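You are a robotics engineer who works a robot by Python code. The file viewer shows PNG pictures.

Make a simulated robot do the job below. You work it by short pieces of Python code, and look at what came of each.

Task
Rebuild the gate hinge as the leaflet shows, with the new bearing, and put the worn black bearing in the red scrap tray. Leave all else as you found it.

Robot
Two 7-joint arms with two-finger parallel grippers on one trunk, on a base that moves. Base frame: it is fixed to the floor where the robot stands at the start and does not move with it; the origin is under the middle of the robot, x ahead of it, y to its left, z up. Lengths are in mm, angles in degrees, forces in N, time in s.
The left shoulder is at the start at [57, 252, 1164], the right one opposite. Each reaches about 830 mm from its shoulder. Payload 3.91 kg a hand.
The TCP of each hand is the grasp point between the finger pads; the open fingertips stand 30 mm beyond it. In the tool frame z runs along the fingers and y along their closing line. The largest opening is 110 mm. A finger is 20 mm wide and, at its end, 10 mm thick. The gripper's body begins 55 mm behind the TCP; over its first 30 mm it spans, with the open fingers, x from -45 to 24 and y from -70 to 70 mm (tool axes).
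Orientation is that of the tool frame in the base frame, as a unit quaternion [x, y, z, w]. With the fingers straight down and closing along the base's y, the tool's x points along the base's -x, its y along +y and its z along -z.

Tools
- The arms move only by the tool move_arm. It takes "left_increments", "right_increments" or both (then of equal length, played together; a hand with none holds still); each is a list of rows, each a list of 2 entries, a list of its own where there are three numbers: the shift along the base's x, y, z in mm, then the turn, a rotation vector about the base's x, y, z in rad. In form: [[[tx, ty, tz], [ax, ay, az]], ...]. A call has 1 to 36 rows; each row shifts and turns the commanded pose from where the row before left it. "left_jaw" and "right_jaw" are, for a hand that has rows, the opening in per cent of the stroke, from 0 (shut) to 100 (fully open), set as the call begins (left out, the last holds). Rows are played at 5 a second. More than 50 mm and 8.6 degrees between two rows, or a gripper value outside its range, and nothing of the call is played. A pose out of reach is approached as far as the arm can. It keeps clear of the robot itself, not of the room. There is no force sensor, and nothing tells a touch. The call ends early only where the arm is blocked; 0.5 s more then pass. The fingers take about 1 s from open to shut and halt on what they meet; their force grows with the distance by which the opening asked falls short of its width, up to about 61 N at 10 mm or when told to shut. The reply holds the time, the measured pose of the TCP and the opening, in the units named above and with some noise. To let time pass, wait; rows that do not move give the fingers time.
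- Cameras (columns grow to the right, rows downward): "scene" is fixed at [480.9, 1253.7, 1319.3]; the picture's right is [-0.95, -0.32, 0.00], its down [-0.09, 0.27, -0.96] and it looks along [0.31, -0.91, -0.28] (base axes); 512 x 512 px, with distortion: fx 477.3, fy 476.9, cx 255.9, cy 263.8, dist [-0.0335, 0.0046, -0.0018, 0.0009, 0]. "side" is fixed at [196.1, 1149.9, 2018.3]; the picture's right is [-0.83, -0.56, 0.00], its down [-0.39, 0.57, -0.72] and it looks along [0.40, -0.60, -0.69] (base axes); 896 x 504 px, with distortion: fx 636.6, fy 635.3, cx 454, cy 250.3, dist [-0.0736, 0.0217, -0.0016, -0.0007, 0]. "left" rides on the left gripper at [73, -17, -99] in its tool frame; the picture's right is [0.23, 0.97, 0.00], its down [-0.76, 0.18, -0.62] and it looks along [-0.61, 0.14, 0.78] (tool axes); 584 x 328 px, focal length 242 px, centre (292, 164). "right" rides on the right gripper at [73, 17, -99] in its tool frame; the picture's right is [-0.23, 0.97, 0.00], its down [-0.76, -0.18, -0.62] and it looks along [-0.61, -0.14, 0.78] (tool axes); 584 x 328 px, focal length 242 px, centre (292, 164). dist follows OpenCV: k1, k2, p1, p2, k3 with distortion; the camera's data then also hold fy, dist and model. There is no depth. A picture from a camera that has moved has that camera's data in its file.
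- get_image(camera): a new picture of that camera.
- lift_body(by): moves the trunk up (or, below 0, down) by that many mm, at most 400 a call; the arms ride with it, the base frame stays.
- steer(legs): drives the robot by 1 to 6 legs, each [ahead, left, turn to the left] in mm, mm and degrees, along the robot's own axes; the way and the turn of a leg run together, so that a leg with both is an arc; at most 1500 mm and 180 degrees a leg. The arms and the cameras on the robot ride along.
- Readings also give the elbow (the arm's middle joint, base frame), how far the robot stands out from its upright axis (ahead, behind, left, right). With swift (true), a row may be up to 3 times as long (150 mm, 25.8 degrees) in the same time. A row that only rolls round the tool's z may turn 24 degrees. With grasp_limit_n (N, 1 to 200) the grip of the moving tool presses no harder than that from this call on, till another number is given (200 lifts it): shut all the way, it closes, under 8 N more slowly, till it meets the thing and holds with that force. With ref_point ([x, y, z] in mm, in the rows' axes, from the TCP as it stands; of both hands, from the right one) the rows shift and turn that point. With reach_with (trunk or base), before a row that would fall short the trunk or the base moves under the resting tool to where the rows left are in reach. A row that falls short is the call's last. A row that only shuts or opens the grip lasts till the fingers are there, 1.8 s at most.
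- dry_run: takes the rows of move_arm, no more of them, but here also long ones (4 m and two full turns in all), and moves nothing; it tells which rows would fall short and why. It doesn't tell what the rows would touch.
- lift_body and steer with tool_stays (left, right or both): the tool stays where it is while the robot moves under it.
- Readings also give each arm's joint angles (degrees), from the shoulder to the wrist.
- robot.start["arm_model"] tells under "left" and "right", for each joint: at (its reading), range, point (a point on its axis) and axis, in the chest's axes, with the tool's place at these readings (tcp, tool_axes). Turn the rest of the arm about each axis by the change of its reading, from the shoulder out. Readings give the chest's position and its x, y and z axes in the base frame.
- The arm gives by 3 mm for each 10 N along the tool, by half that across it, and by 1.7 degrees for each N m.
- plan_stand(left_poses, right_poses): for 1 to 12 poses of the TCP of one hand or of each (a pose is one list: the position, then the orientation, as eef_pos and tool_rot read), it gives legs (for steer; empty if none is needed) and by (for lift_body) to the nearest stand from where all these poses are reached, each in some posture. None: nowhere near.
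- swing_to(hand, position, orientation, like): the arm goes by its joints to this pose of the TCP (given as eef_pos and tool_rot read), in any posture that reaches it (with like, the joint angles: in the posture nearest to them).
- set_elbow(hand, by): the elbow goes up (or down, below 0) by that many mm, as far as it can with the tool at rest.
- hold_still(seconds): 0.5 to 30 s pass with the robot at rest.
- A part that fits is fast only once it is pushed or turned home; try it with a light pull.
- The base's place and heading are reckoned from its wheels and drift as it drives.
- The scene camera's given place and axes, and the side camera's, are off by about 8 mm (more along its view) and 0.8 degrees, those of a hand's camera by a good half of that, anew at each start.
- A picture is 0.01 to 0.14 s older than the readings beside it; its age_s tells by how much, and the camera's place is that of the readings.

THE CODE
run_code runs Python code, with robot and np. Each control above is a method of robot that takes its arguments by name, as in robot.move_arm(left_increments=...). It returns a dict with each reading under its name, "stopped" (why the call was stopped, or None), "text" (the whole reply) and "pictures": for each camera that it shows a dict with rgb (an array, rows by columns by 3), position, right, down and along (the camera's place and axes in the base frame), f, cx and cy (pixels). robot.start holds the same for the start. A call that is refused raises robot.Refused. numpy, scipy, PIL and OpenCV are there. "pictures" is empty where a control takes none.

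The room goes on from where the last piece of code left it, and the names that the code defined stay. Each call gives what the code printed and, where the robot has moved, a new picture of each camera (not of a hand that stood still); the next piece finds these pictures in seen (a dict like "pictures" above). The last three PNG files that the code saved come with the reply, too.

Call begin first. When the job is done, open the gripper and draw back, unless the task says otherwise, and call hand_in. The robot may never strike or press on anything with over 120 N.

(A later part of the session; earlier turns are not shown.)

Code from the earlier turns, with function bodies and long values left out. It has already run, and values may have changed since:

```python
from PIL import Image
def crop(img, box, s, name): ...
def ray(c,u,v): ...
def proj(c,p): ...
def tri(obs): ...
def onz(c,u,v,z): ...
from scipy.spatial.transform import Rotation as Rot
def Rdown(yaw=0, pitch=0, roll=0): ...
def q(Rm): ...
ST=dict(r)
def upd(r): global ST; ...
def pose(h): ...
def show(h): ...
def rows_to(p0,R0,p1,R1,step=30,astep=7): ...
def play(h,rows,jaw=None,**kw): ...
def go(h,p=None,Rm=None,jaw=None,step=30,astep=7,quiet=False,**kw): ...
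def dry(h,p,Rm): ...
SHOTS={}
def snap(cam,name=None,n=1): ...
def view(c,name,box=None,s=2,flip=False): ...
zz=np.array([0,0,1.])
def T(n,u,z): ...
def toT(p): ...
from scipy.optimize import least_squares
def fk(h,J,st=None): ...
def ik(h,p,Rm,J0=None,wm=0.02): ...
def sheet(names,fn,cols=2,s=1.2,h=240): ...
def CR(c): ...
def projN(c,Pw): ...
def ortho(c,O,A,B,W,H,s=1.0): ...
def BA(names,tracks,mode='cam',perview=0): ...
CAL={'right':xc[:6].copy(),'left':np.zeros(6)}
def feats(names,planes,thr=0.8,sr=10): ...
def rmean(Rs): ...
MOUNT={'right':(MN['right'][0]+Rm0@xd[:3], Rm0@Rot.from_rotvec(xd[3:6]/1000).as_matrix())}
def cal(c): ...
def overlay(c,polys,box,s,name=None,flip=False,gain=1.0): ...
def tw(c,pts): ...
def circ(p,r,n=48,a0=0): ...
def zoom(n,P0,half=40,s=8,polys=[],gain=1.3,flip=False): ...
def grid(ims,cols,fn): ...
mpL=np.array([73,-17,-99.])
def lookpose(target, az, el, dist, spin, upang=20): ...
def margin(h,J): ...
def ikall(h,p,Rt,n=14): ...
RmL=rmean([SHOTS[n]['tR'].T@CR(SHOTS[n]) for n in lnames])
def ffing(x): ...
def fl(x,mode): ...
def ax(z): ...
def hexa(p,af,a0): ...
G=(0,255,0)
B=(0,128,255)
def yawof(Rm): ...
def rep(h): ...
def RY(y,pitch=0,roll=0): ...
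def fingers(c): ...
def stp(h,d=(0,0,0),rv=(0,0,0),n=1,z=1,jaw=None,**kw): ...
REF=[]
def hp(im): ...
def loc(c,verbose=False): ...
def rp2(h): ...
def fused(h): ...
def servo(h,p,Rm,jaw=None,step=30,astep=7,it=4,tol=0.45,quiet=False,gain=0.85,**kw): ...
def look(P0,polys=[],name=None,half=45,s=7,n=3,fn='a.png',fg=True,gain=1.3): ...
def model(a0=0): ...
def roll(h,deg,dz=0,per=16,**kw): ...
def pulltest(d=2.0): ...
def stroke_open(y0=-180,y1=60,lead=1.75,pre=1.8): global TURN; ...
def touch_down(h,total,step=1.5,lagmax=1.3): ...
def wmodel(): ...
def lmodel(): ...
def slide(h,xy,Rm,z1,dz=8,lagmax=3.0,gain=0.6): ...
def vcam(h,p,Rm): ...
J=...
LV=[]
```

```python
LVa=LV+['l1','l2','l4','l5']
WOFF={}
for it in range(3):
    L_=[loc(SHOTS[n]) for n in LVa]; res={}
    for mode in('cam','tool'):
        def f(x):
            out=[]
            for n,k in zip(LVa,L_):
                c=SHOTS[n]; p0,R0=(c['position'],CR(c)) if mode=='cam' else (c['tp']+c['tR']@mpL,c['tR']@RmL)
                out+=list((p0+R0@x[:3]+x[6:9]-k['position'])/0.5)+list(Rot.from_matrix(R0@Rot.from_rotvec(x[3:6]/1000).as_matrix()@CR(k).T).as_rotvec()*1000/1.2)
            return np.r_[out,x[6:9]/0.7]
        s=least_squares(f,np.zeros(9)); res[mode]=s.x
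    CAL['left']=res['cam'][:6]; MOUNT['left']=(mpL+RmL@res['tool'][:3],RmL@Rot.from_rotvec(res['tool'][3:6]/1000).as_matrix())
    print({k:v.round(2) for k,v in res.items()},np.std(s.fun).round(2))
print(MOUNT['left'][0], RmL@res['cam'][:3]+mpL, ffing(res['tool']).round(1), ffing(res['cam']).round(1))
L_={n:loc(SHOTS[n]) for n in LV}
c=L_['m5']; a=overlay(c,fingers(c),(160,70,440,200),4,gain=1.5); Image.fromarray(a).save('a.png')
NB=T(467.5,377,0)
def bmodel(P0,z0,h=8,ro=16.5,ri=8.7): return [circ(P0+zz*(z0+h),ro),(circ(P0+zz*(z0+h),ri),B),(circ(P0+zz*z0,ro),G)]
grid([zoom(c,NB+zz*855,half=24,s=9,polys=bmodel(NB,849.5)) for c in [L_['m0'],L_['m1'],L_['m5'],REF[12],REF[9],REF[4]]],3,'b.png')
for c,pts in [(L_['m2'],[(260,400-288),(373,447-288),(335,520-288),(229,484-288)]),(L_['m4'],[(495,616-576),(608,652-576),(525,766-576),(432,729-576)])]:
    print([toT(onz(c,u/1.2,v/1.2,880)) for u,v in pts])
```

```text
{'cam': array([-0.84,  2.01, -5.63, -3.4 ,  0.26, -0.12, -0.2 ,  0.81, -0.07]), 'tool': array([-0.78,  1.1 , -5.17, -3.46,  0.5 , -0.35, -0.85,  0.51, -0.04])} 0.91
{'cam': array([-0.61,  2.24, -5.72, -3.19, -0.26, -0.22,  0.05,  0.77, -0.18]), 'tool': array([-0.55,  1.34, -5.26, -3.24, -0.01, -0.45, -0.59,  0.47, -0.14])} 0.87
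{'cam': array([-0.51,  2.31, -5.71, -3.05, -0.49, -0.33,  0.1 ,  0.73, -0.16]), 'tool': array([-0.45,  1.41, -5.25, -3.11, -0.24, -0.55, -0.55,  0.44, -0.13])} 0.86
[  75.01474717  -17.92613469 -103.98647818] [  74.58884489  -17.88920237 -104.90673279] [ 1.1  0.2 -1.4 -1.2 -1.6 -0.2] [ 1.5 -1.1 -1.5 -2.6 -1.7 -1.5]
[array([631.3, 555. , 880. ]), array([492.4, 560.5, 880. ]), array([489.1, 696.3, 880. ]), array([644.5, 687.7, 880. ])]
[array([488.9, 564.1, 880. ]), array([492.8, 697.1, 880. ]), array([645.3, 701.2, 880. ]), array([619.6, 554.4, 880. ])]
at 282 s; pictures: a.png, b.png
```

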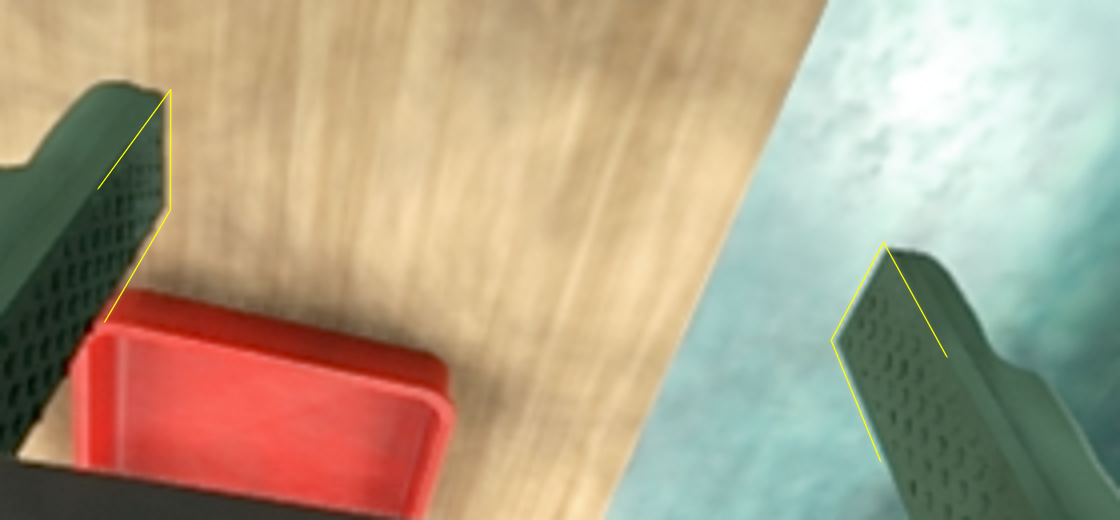

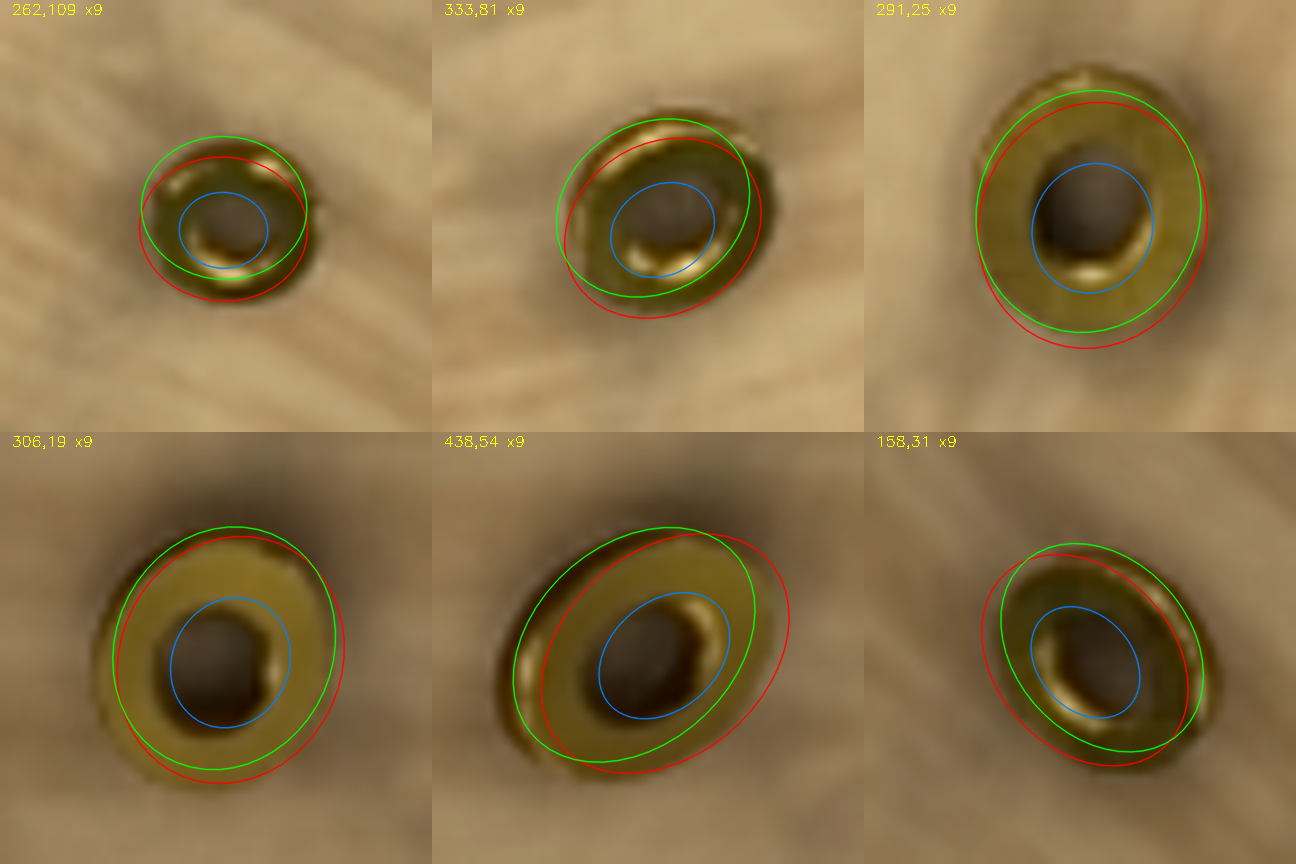

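```python
NB=T(468.3,374.3,0); TRAY=T(565,627,0)
go('left',T(560,330,1110),RY(90),jaw=46)
servo('left',ax(1090),RY(90))
def lookL(P0,polys=[],name=None,half=45,s=7,n=3,fn='a.png',gain=1.3):
    cl=loc(snap('left',name,n)); a=zoom(cl,P0,half,s,polys+fingers(cl),gain=gain)
    if fn: Image.fromarray(a).save(fn)
    return cl
def pinmodel(): return [(circ(ax(1040.5),5),B),(circ(ax(1023.5),8),B),circ(ax(982),17),(circ(ax(974),17),G)]
cl=lookL(ax(1005),pinmodel(),'b0',half=55,s=8)
```

```text
left t 283.2 [ 635.7  142.3 1110. ] yaw 72.2 z [-0.003  0.    -1.   ] w 51.1 J [133.  26. -87. 107. -70.  96.  -7.]
left t 285.9 T [ 599.46  255.97 1089.59] yaw 90.04 tilt [-0. -0.] w 51.1 J [133  13 -90  92 -73  93 -10]
at 286 s; pictures: scene, left, side, a.png
```

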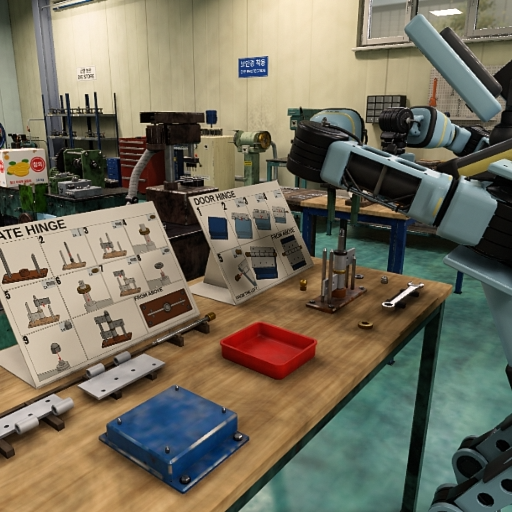

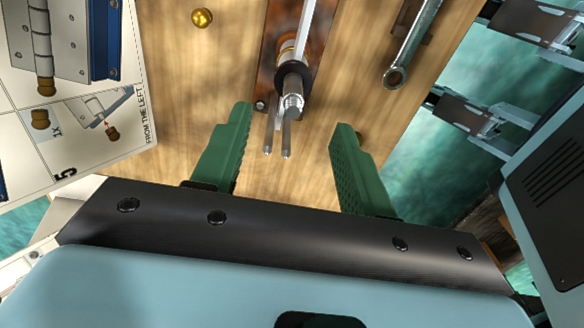

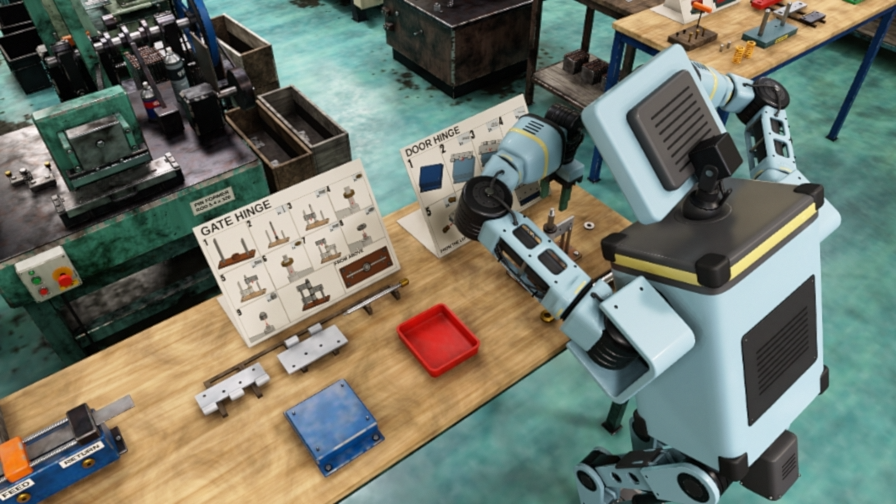

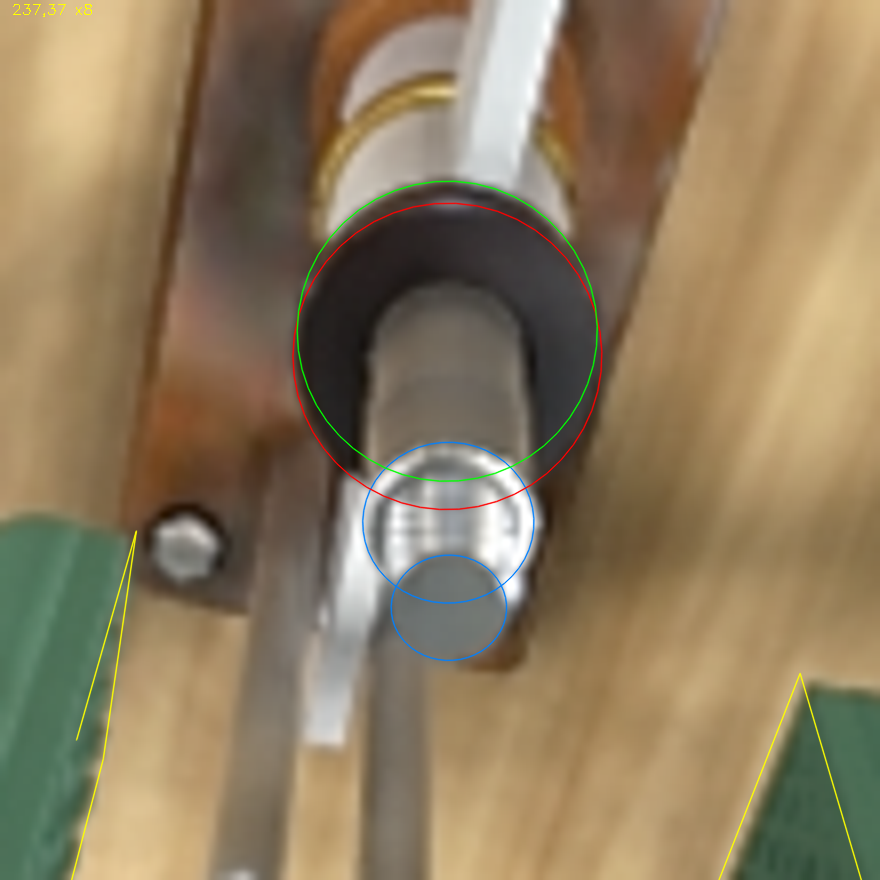

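```python
AXL=T(598.9,256.5,0)
servo('left',AXL+zz*1040,RY(90),step=12,it=2)
servo('left',AXL+zz*1004.6,RY(90),step=10,tol=0.6)
stp('left',jaw=0,z=6,grasp_limit_n=30); rep('left')
cl=lookL(ax(990),pinmodel(),'b1',half=55,s=6,fn='a.png')
ok=slide('left',AXL,RY(90),1016,dz=4)
cl=lookL(ax(990),pinmodel(),'b2',half=55,s=6,fn='b.png')
```

```text
left t 287.9 T [ 599.19  257.25 1039.96] yaw 90.01 tilt [-0.03 -0.1 ] w 51.1 J [128  13 -94  95 -77  88  -9]
left t 290.5 T [ 598.89  256.5  1004.36] yaw 90.02 tilt [-0.11  0.43] w 51.1 J [124  13 -97  95 -81  85  -9]
left t 292.9 T [ 599.22  256.49 1004.12] yaw 90.00 tilt [-0.16  0.47] w 33.0 J [124  13 -97  95 -81  85  -9]
   [ 598.7  256.8 1008.6] yaw 90.0 lag 0.5
   [ 598.6  257.1 1012.9] yaw 90.1 lag 0.3
   [ 598.7  256.8 1016.2] yaw 90.0 lag 0.2
at 295 s; pictures: scene, left, side, a.png, b.png
```

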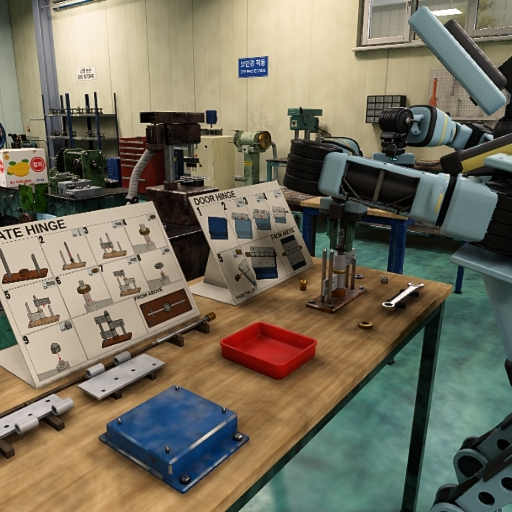

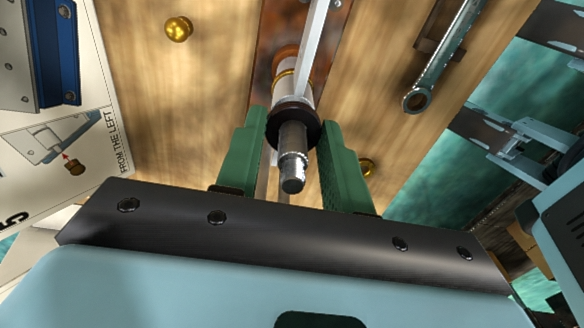

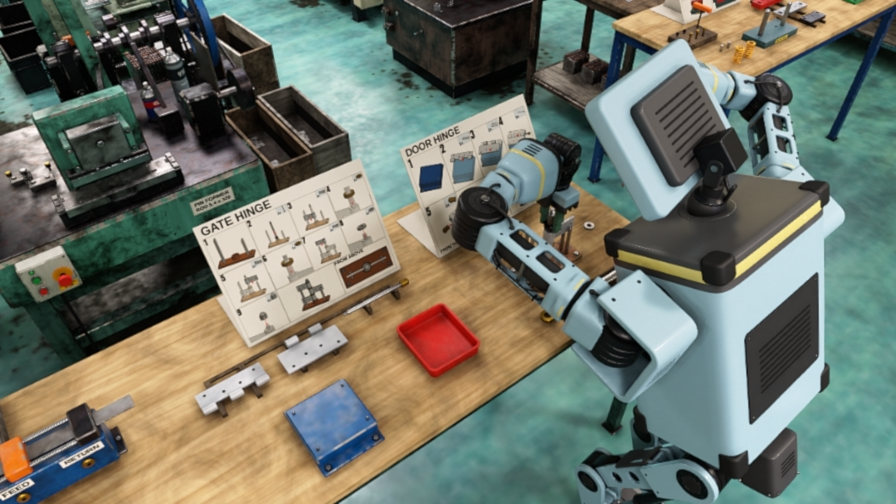

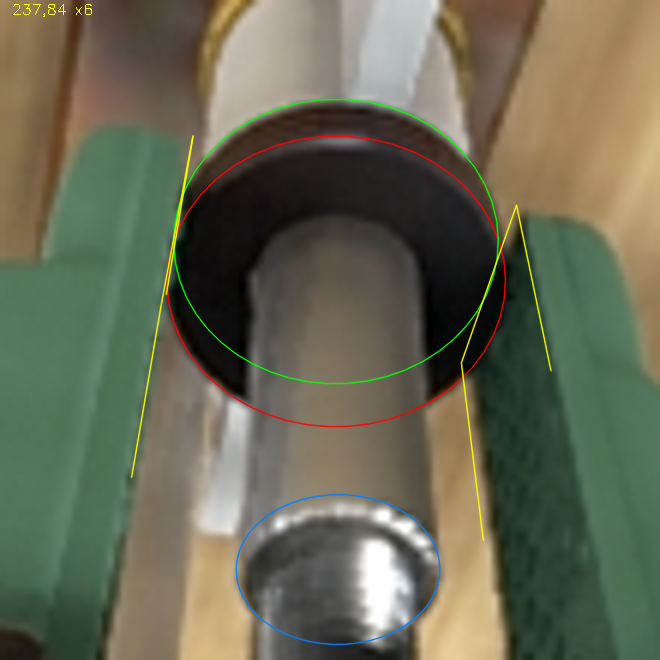

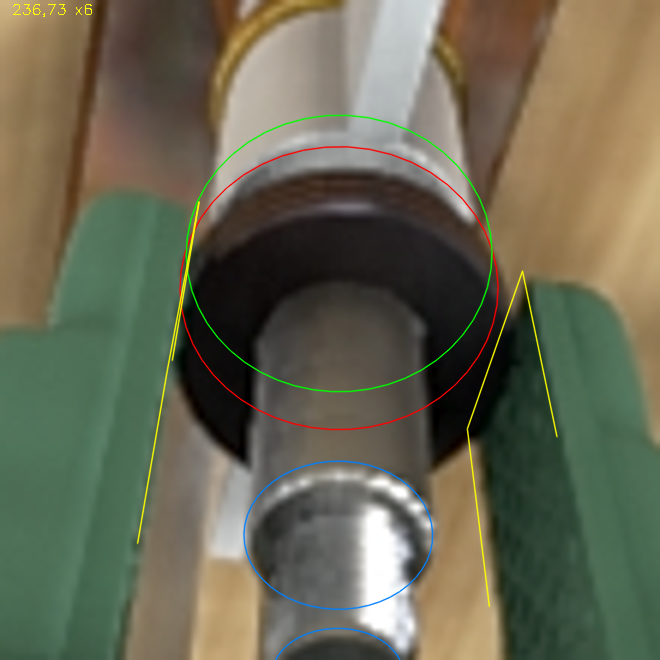

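```python
ok=slide('left',T(599.0,256.5,0),RY(90),1085,dz=8)
cl=lookL(ax(1040),pinmodel(),'b3',half=55,s=6,fn='a.png')
if ok:
    go('left',ax(1110),RY(90),step=15)
    go('left',TRAY+zz*1090,RY(90),step=25)
    go('left',TRAY+zz*940,RY(90),step=25)
```

```text
[ 599.2  256.  1023.8] yaw 90.0 lag 0.4
   [ 599.9  256.1 1031.6] yaw 90.0 lag 0.2
   [ 598.3  256.7 1040. ] yaw 90.0 lag 0.4
   [ 598.1  256.5 1048.1] yaw 90.0 lag 0.1
   [ 599.2  255.8 1056.3] yaw 90.0 lag 0.2
   [ 599.6  256.  1064.9] yaw 90.0 lag 0.6
   [ 598.8  256.5 1072.6] yaw 90.0 lag 0.4
   [ 598.6  255.9 1081.4] yaw 90.0 lag 0.9
   [ 599.1  256.8 1084.8] yaw 90.0 lag 0.2
left t 304.2 [ 650.   61. 1110.] yaw 72.2 z [-0.006 -0.002 -1.   ] w 33.0 J [132.  12. -89.  90. -72.  94. -11.]
left t 307.6 [ 728.7  423.5 1090.7] yaw 72.2 z [ 0.003 -0.    -1.   ] w 33.0 J [129.  71. -88. 114. -79. 103. -46.]
left t 309.4 [728.1 426.3 940.9] yaw 72.2 z [ 0.002  0.001 -1.   ] w 33.0 J [116.  73. -99. 117. -93.  84. -46.]
at 309 s; pictures: scene, left, side, a.png
```

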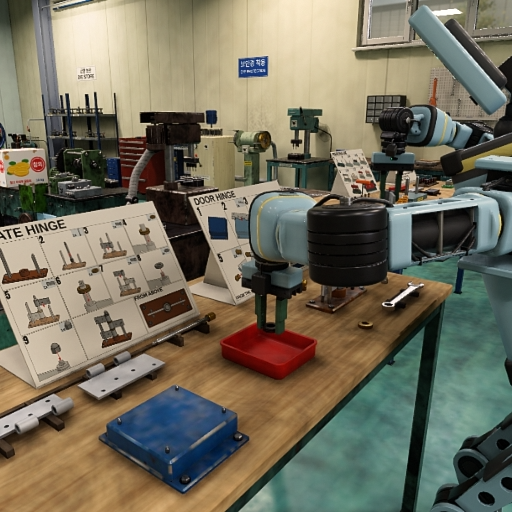

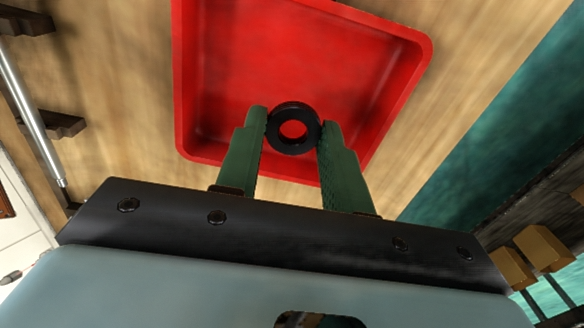

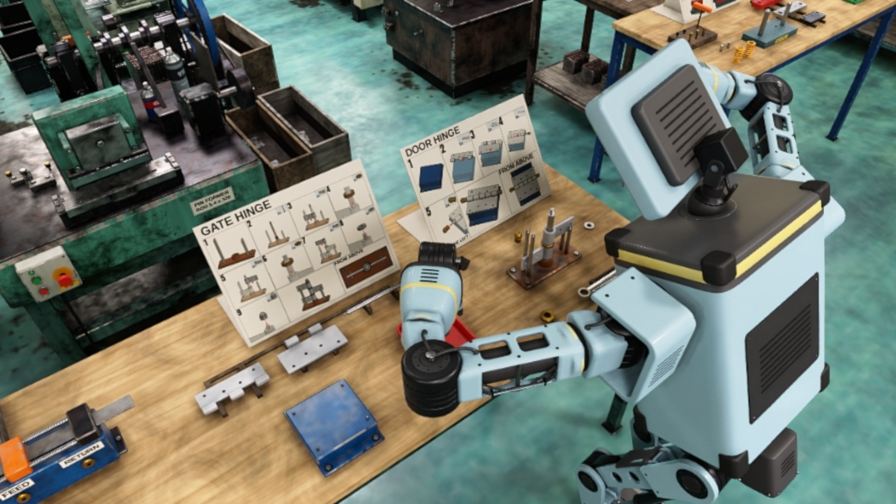

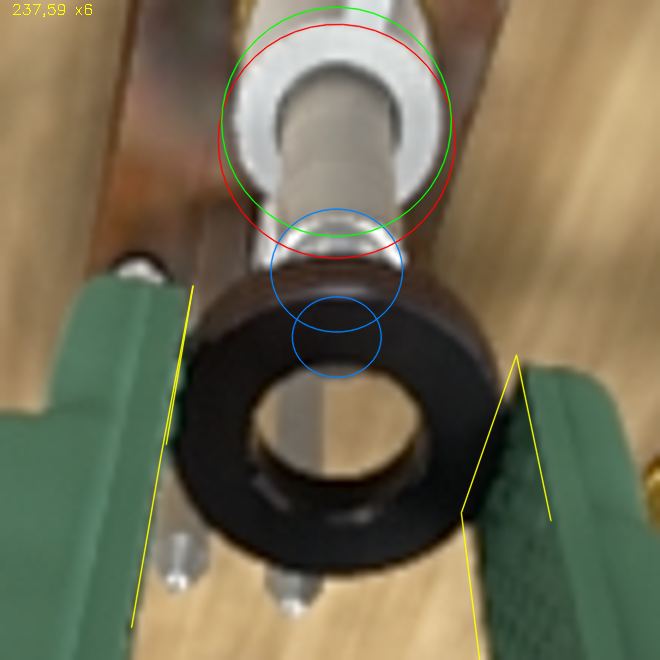

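```python
go('left',TRAY+zz*892,RY(90),step=12); rep('left')
z,lag=touch_down('left',14,step=2,lagmax=1.8)
stp('left',(0,0,max(0,lag-0.3)))
stp('left',jaw=46,z=3); stp('left',(0,0,60),n=4)
c=snap('left','tray1',2); view(c,'a.png',box=(130,0,460,210),s=3)
```

```text
left t 310.8 [729.7 423.4 890.6] yaw 72.2 z [ 0.002  0.001 -1.   ] w 33.0 J [ 110.   71. -101.  115.  -98.   77.  -45.]
left t 310.8 T [565.13 625.8  890.56] yaw 89.91 tilt [0.13 0.07] w 33.0 J [ 110   71 -101  115  -98   77  -45]
  z 889.31 lag 0.75
  z 886.73 lag 0.18
  z 884.37 lag -0.19
  z 884.14 lag 1.59
  z 884.14 lag 3.58
at 317 s; pictures: scene, left, side, a.png
```

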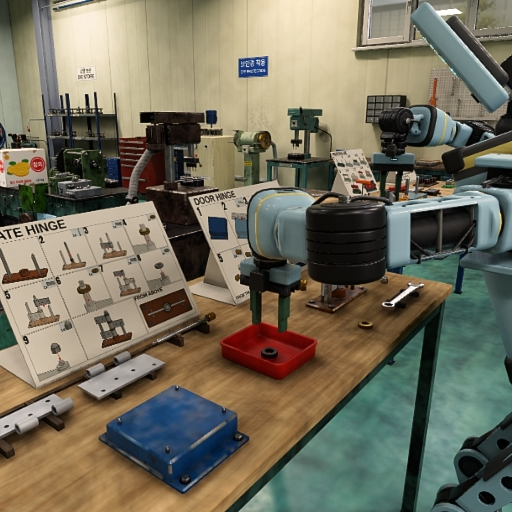

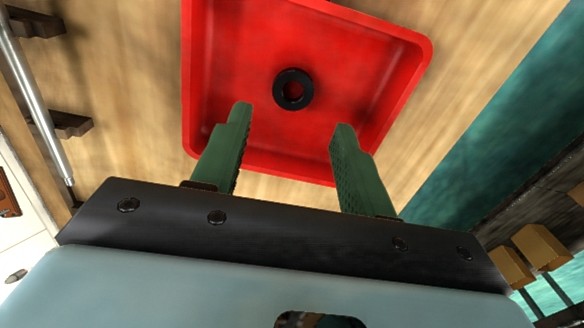

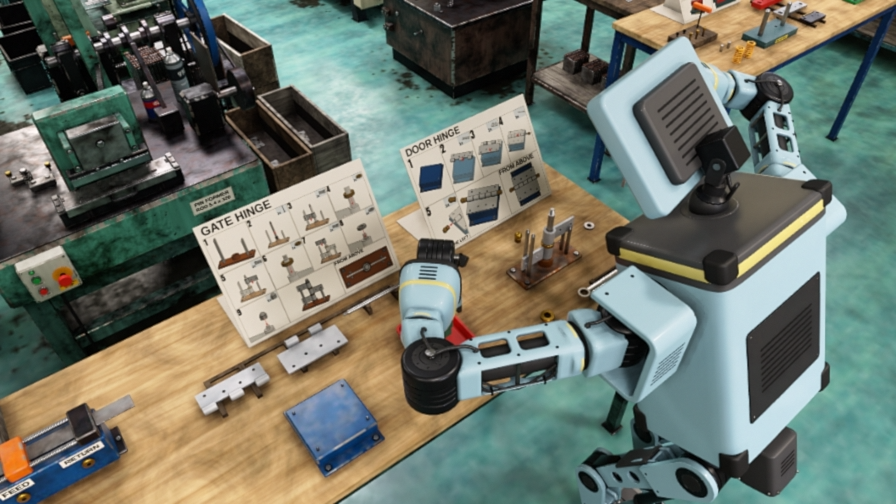

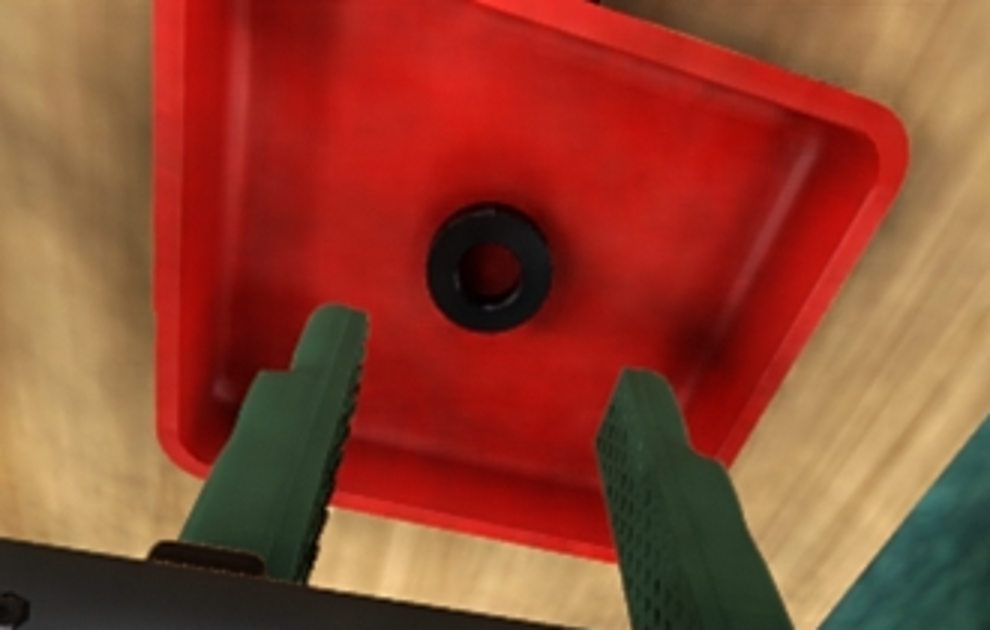

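```python
go('left',T(520,560,1010),RY(90),step=25)
go('left',NB+zz*1000,RY(90),step=25)
servo('left',NB+zz*915,RY(90),step=20,tol=0.8)
cl=lookL(NB+zz*855,bmodel(NB,849.5,ro=17),'nb0',half=50,s=8); print(cl['nloc'])
```

```text
left t 318.0 [ 665.4  373.5 1008.2] yaw 72.0 z [-0.001  0.002 -1.   ] w 51.2 J [119.  70. -91. 129. -86.  92. -30.]
left t 320.1 [561.3 217.1 998.4] yaw 72.0 z [ 0.002  0.004 -1.   ] w 51.2 J [119.  37. -92. 134. -86.  88.   8.]
left t 323.1 T [469.14 374.32 914.97] yaw 89.96 tilt [0.16 0.18] w 51.2 J [ 110   36  -98  134 -100   85    8]
25
at 323 s; pictures: scene, left, side, a.png
```

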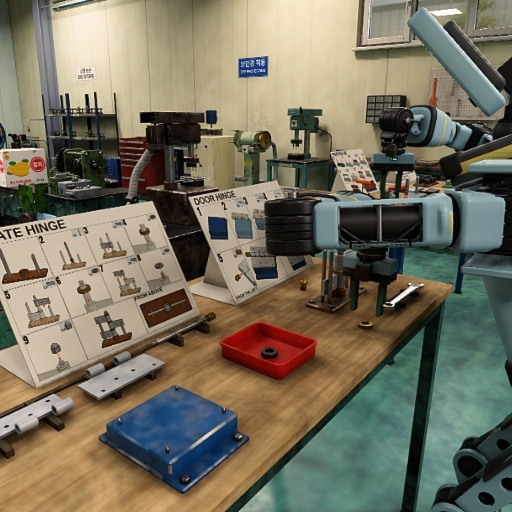

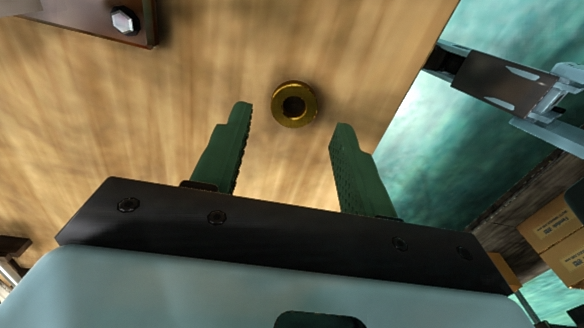

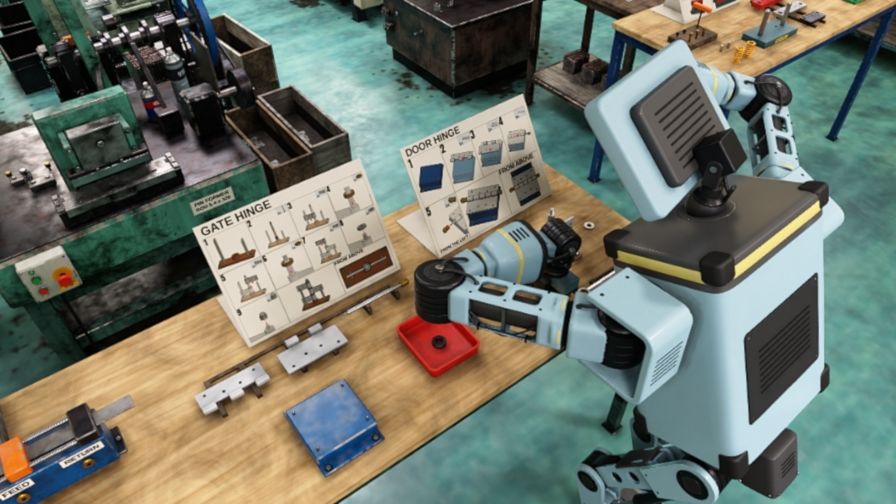

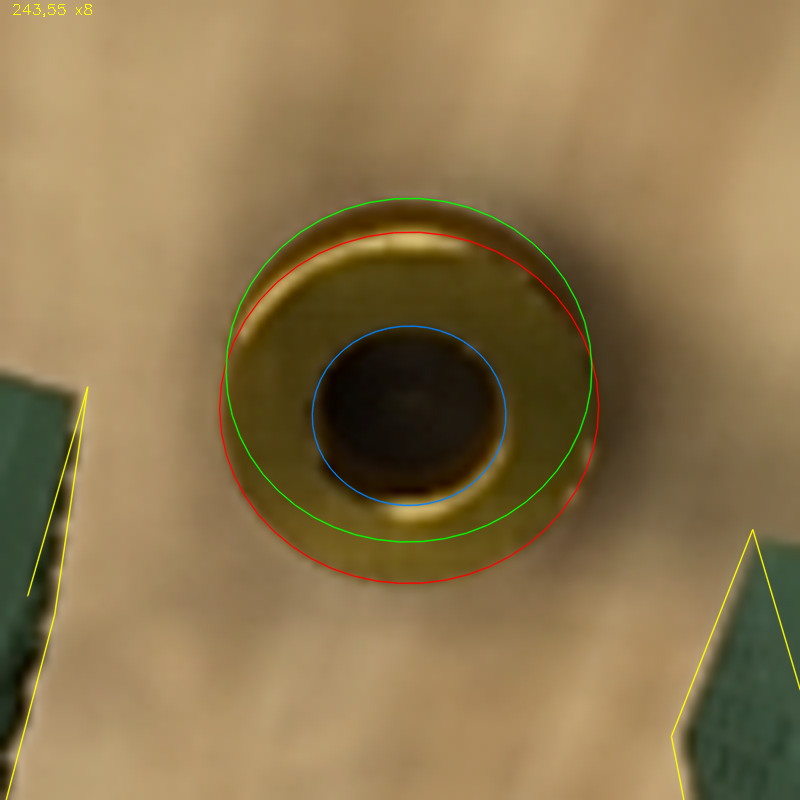

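```python
servo('left',NB+zz*885,RY(90),step=10,tol=0.8,it=2)
servo('left',NB+zz*881,RY(90),tol=0.7,it=2)
stp('left',jaw=0,z=6,grasp_limit_n=35); rep('left'); NBG=fused('left')
cl=lookL(NB+zz*855,bmodel(NB,849.5,ro=17),'nb1',half=45,s=7,fn='a.png')
stp('left',(0,0,30),n=4); rep('left')
def heldring(c,zb,h=8,ro=17,ri=8.7,off=(0,0)):
    o=np.array([off[0],off[1],0.])
    return [tw(c,circ(o+[0,0,zb-h],ro)),(tw(c,circ(o+[0,0,zb-h],ri)),B),(tw(c,circ(o+[0,0,zb],ro)),G),(tw(c,circ(o+[0,0,zb],ri)),G)]
ZB=NBG[0][2]-849.5; print(ZB)
c=loc(snap('left','nb2',3)); c0=loc(SHOTS['b3'])
grid([zoom(c,tw(c,[0,0,25]),40,8,heldring(c,ZB)),zoom(c0,tw(c0,[0,0,25]),40,8,heldring(c0,30.1))],2,'b.png')
```

```text
left t 324.5 T [469.26 374.58 886.22] yaw 90.00 tilt [-0.19 -0.23] w 51.2 J [ 108   36 -102  132 -104   82    8]
left t 325.8 T [469.19 374.37 880.62] yaw 89.95 tilt [0.15 0.16] w 51.2 J [ 107   36 -102  132 -105   82    8]
left t 329.4 T [469.47 374.09 880.4 ] yaw 89.94 tilt [0.09 0.13] w 0.1 J [ 107   35 -102  132 -105   82    8]
left t 330.6 T [468.48 373.66 910.18] yaw 89.99 tilt [0.12 0.12] w 0.1 J [ 110   36  -99  133 -100   84    8]
30.898663357844725
at 331 s; pictures: scene, left, side, a.png, b.png
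```

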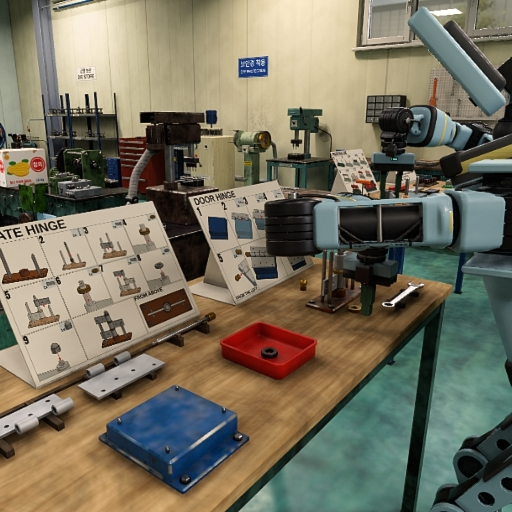

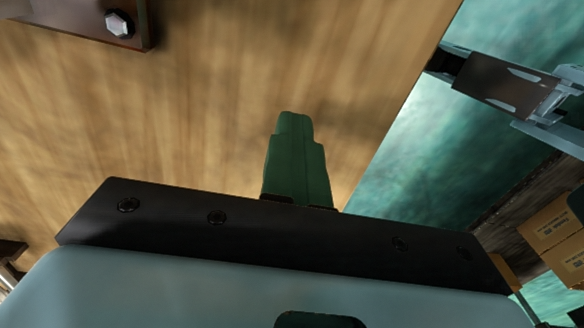

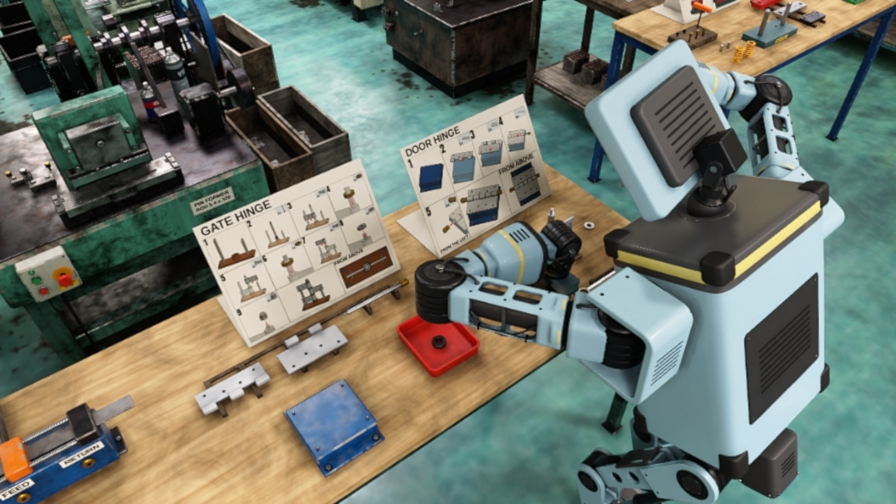

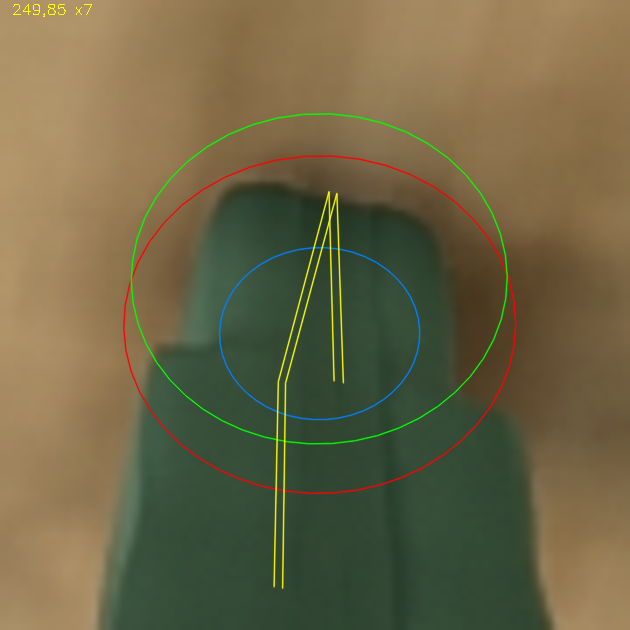

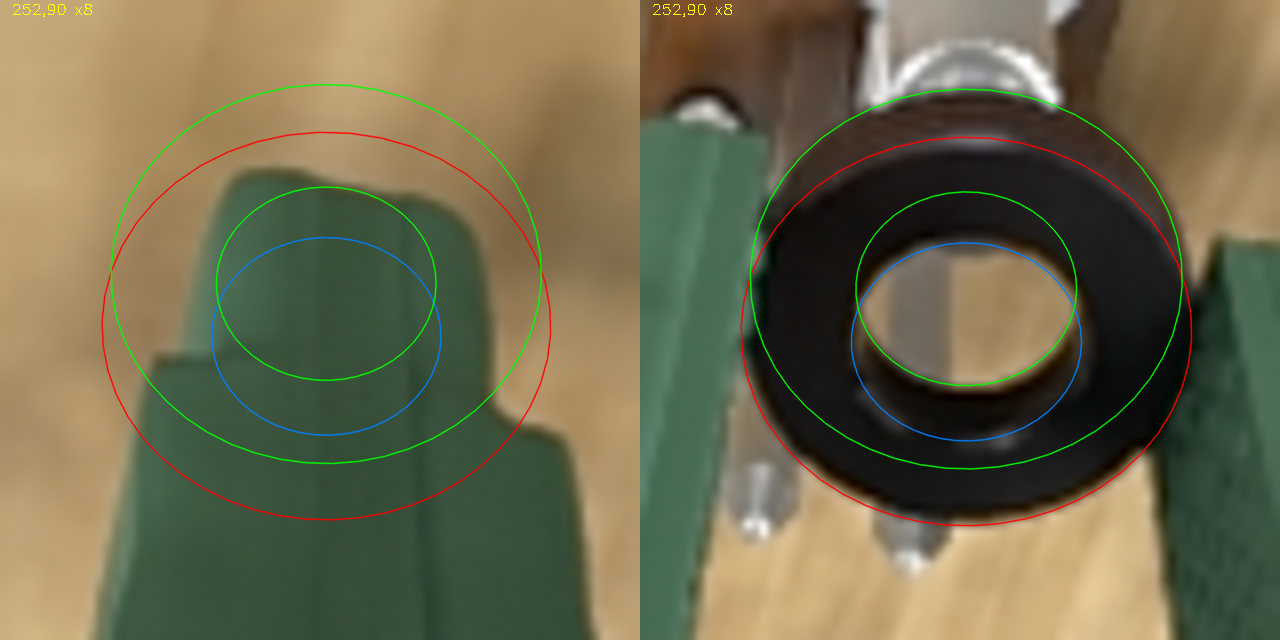

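```python
sc=snap('scene',n=3); crop(sc['rgb'],(290,260,440,345),8,'a.png')
go('left',T(470,380,1060),RY(90),jaw=100,step=25)
go('left',T(470,330,1090),RY(20),step=25)
c=loc(snap('left','nb3',3)); view(c,'b.png',box=(0,0,584,240),s=2.4)
```

```text
left t 332.2 [ 565.   218.5 1059.1] yaw 72.1 z [-0.004 -0.005 -1.   ] w 110.0 J [127.  38. -85. 133. -74.  92.   5.]
left t 334.5 [ 547.5  171.6 1090.1] yaw 2.1 z [ 0.002  0.    -1.   ] w 110.0 J [122.  26. -76. 126. -73. 100. -58.]
at 335 s; pictures: scene, left, side, a.png, b.png
```

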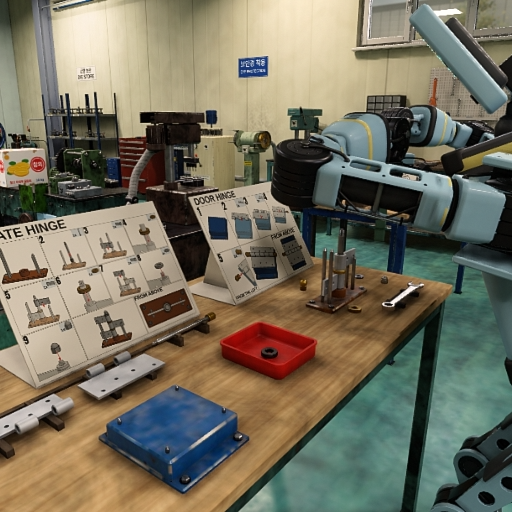

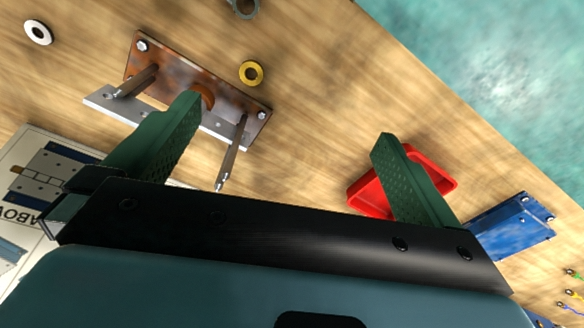

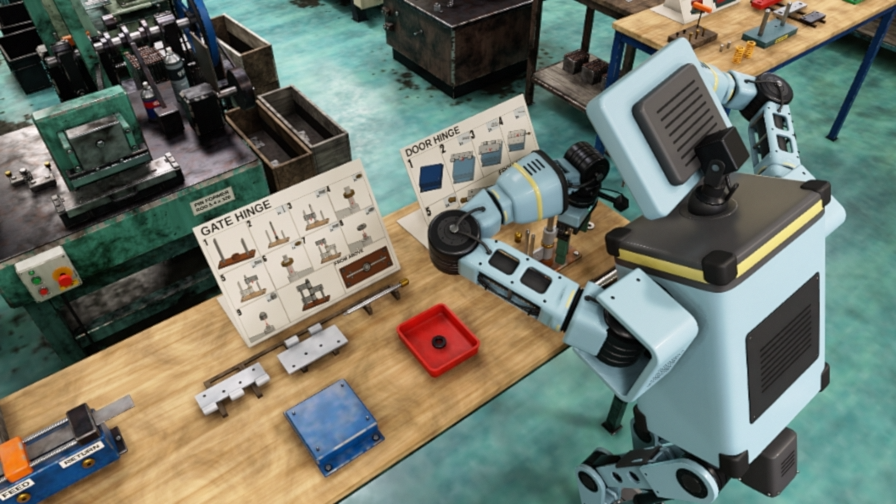

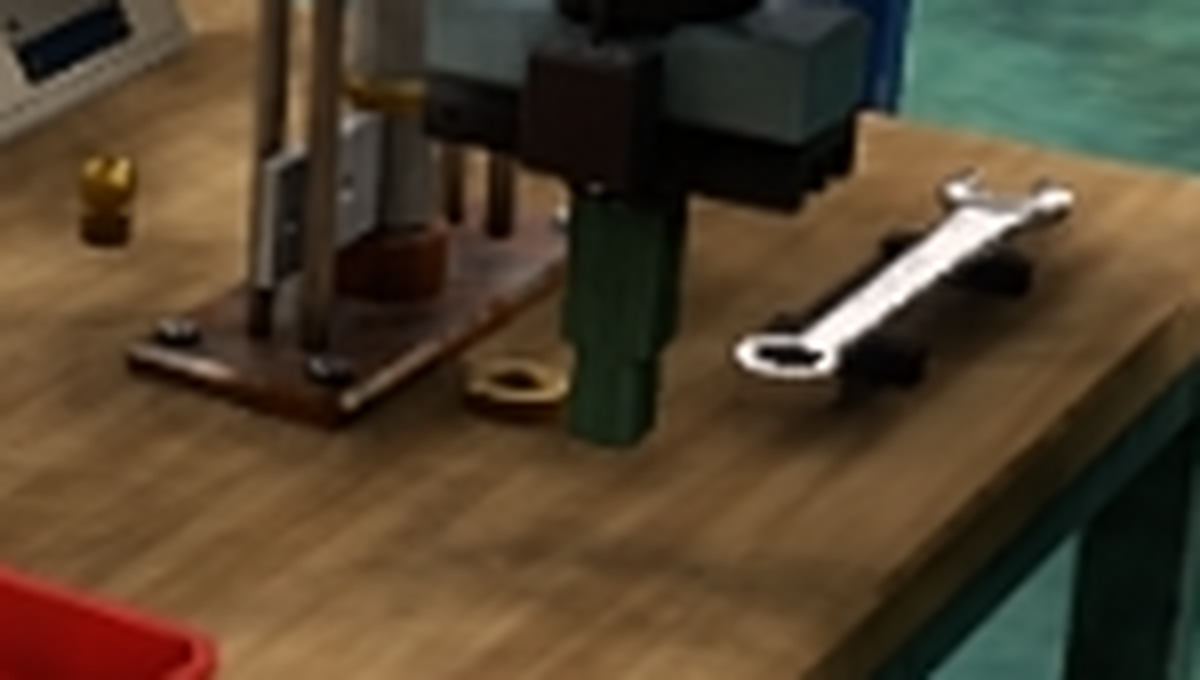

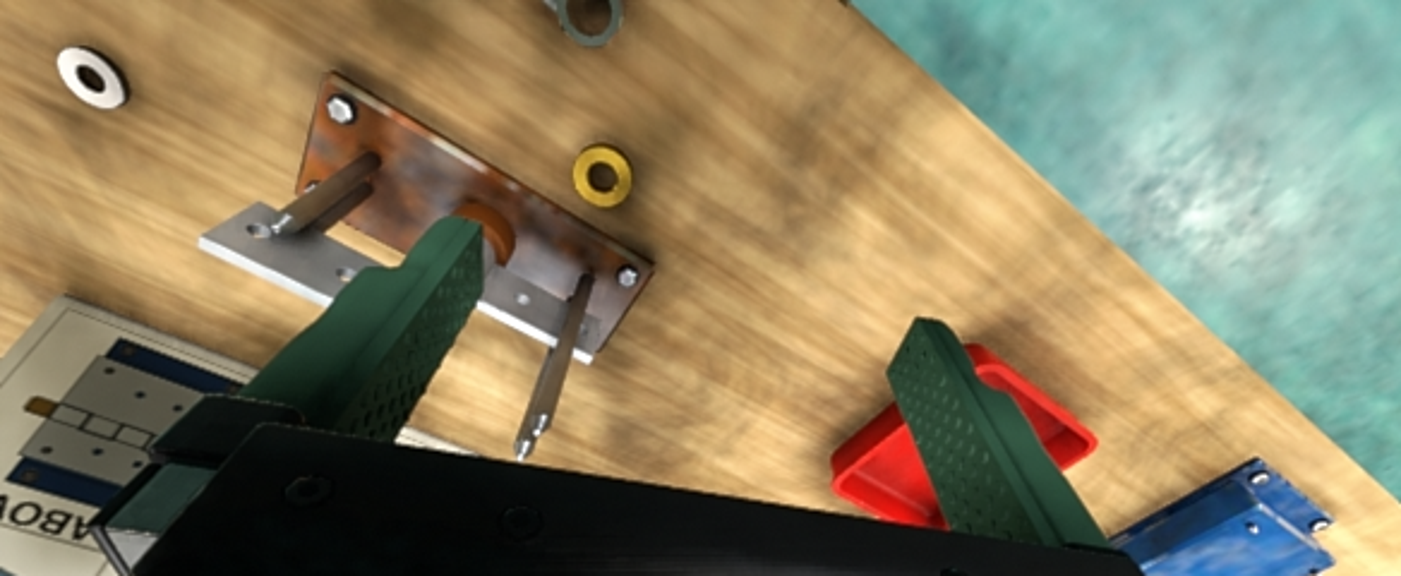

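```python
c=loc(SHOTS['nb3']); p=onz(c,603/2.4-0.3,177/2.4-0.3,857.5); print(toT(p)); NB2=p*[1,1,0]
go('left',T(500,310,1075),RY(0),step=15)
c2=loc(snap('left','nb4',3)); print(c2['nloc'])
grid([zoom(k,NB2+zz*855,24,10,bmodel(NB2,849.5,ro=17)) for k in (c,c2)],2,'a.png')
view(c2,'b.png',box=(130,0,430,220),s=4)
```

```text
[528.8 302.1 857.5]
left t 335.6 [ 570.7  140.6 1076.5] yaw -17.9 z [-0.002  0.    -1.   ] w 110.0 J [119.  23. -77. 119. -78. 101. -82.]
252
at 336 s; pictures: scene, left, side, a.png, b.png
```

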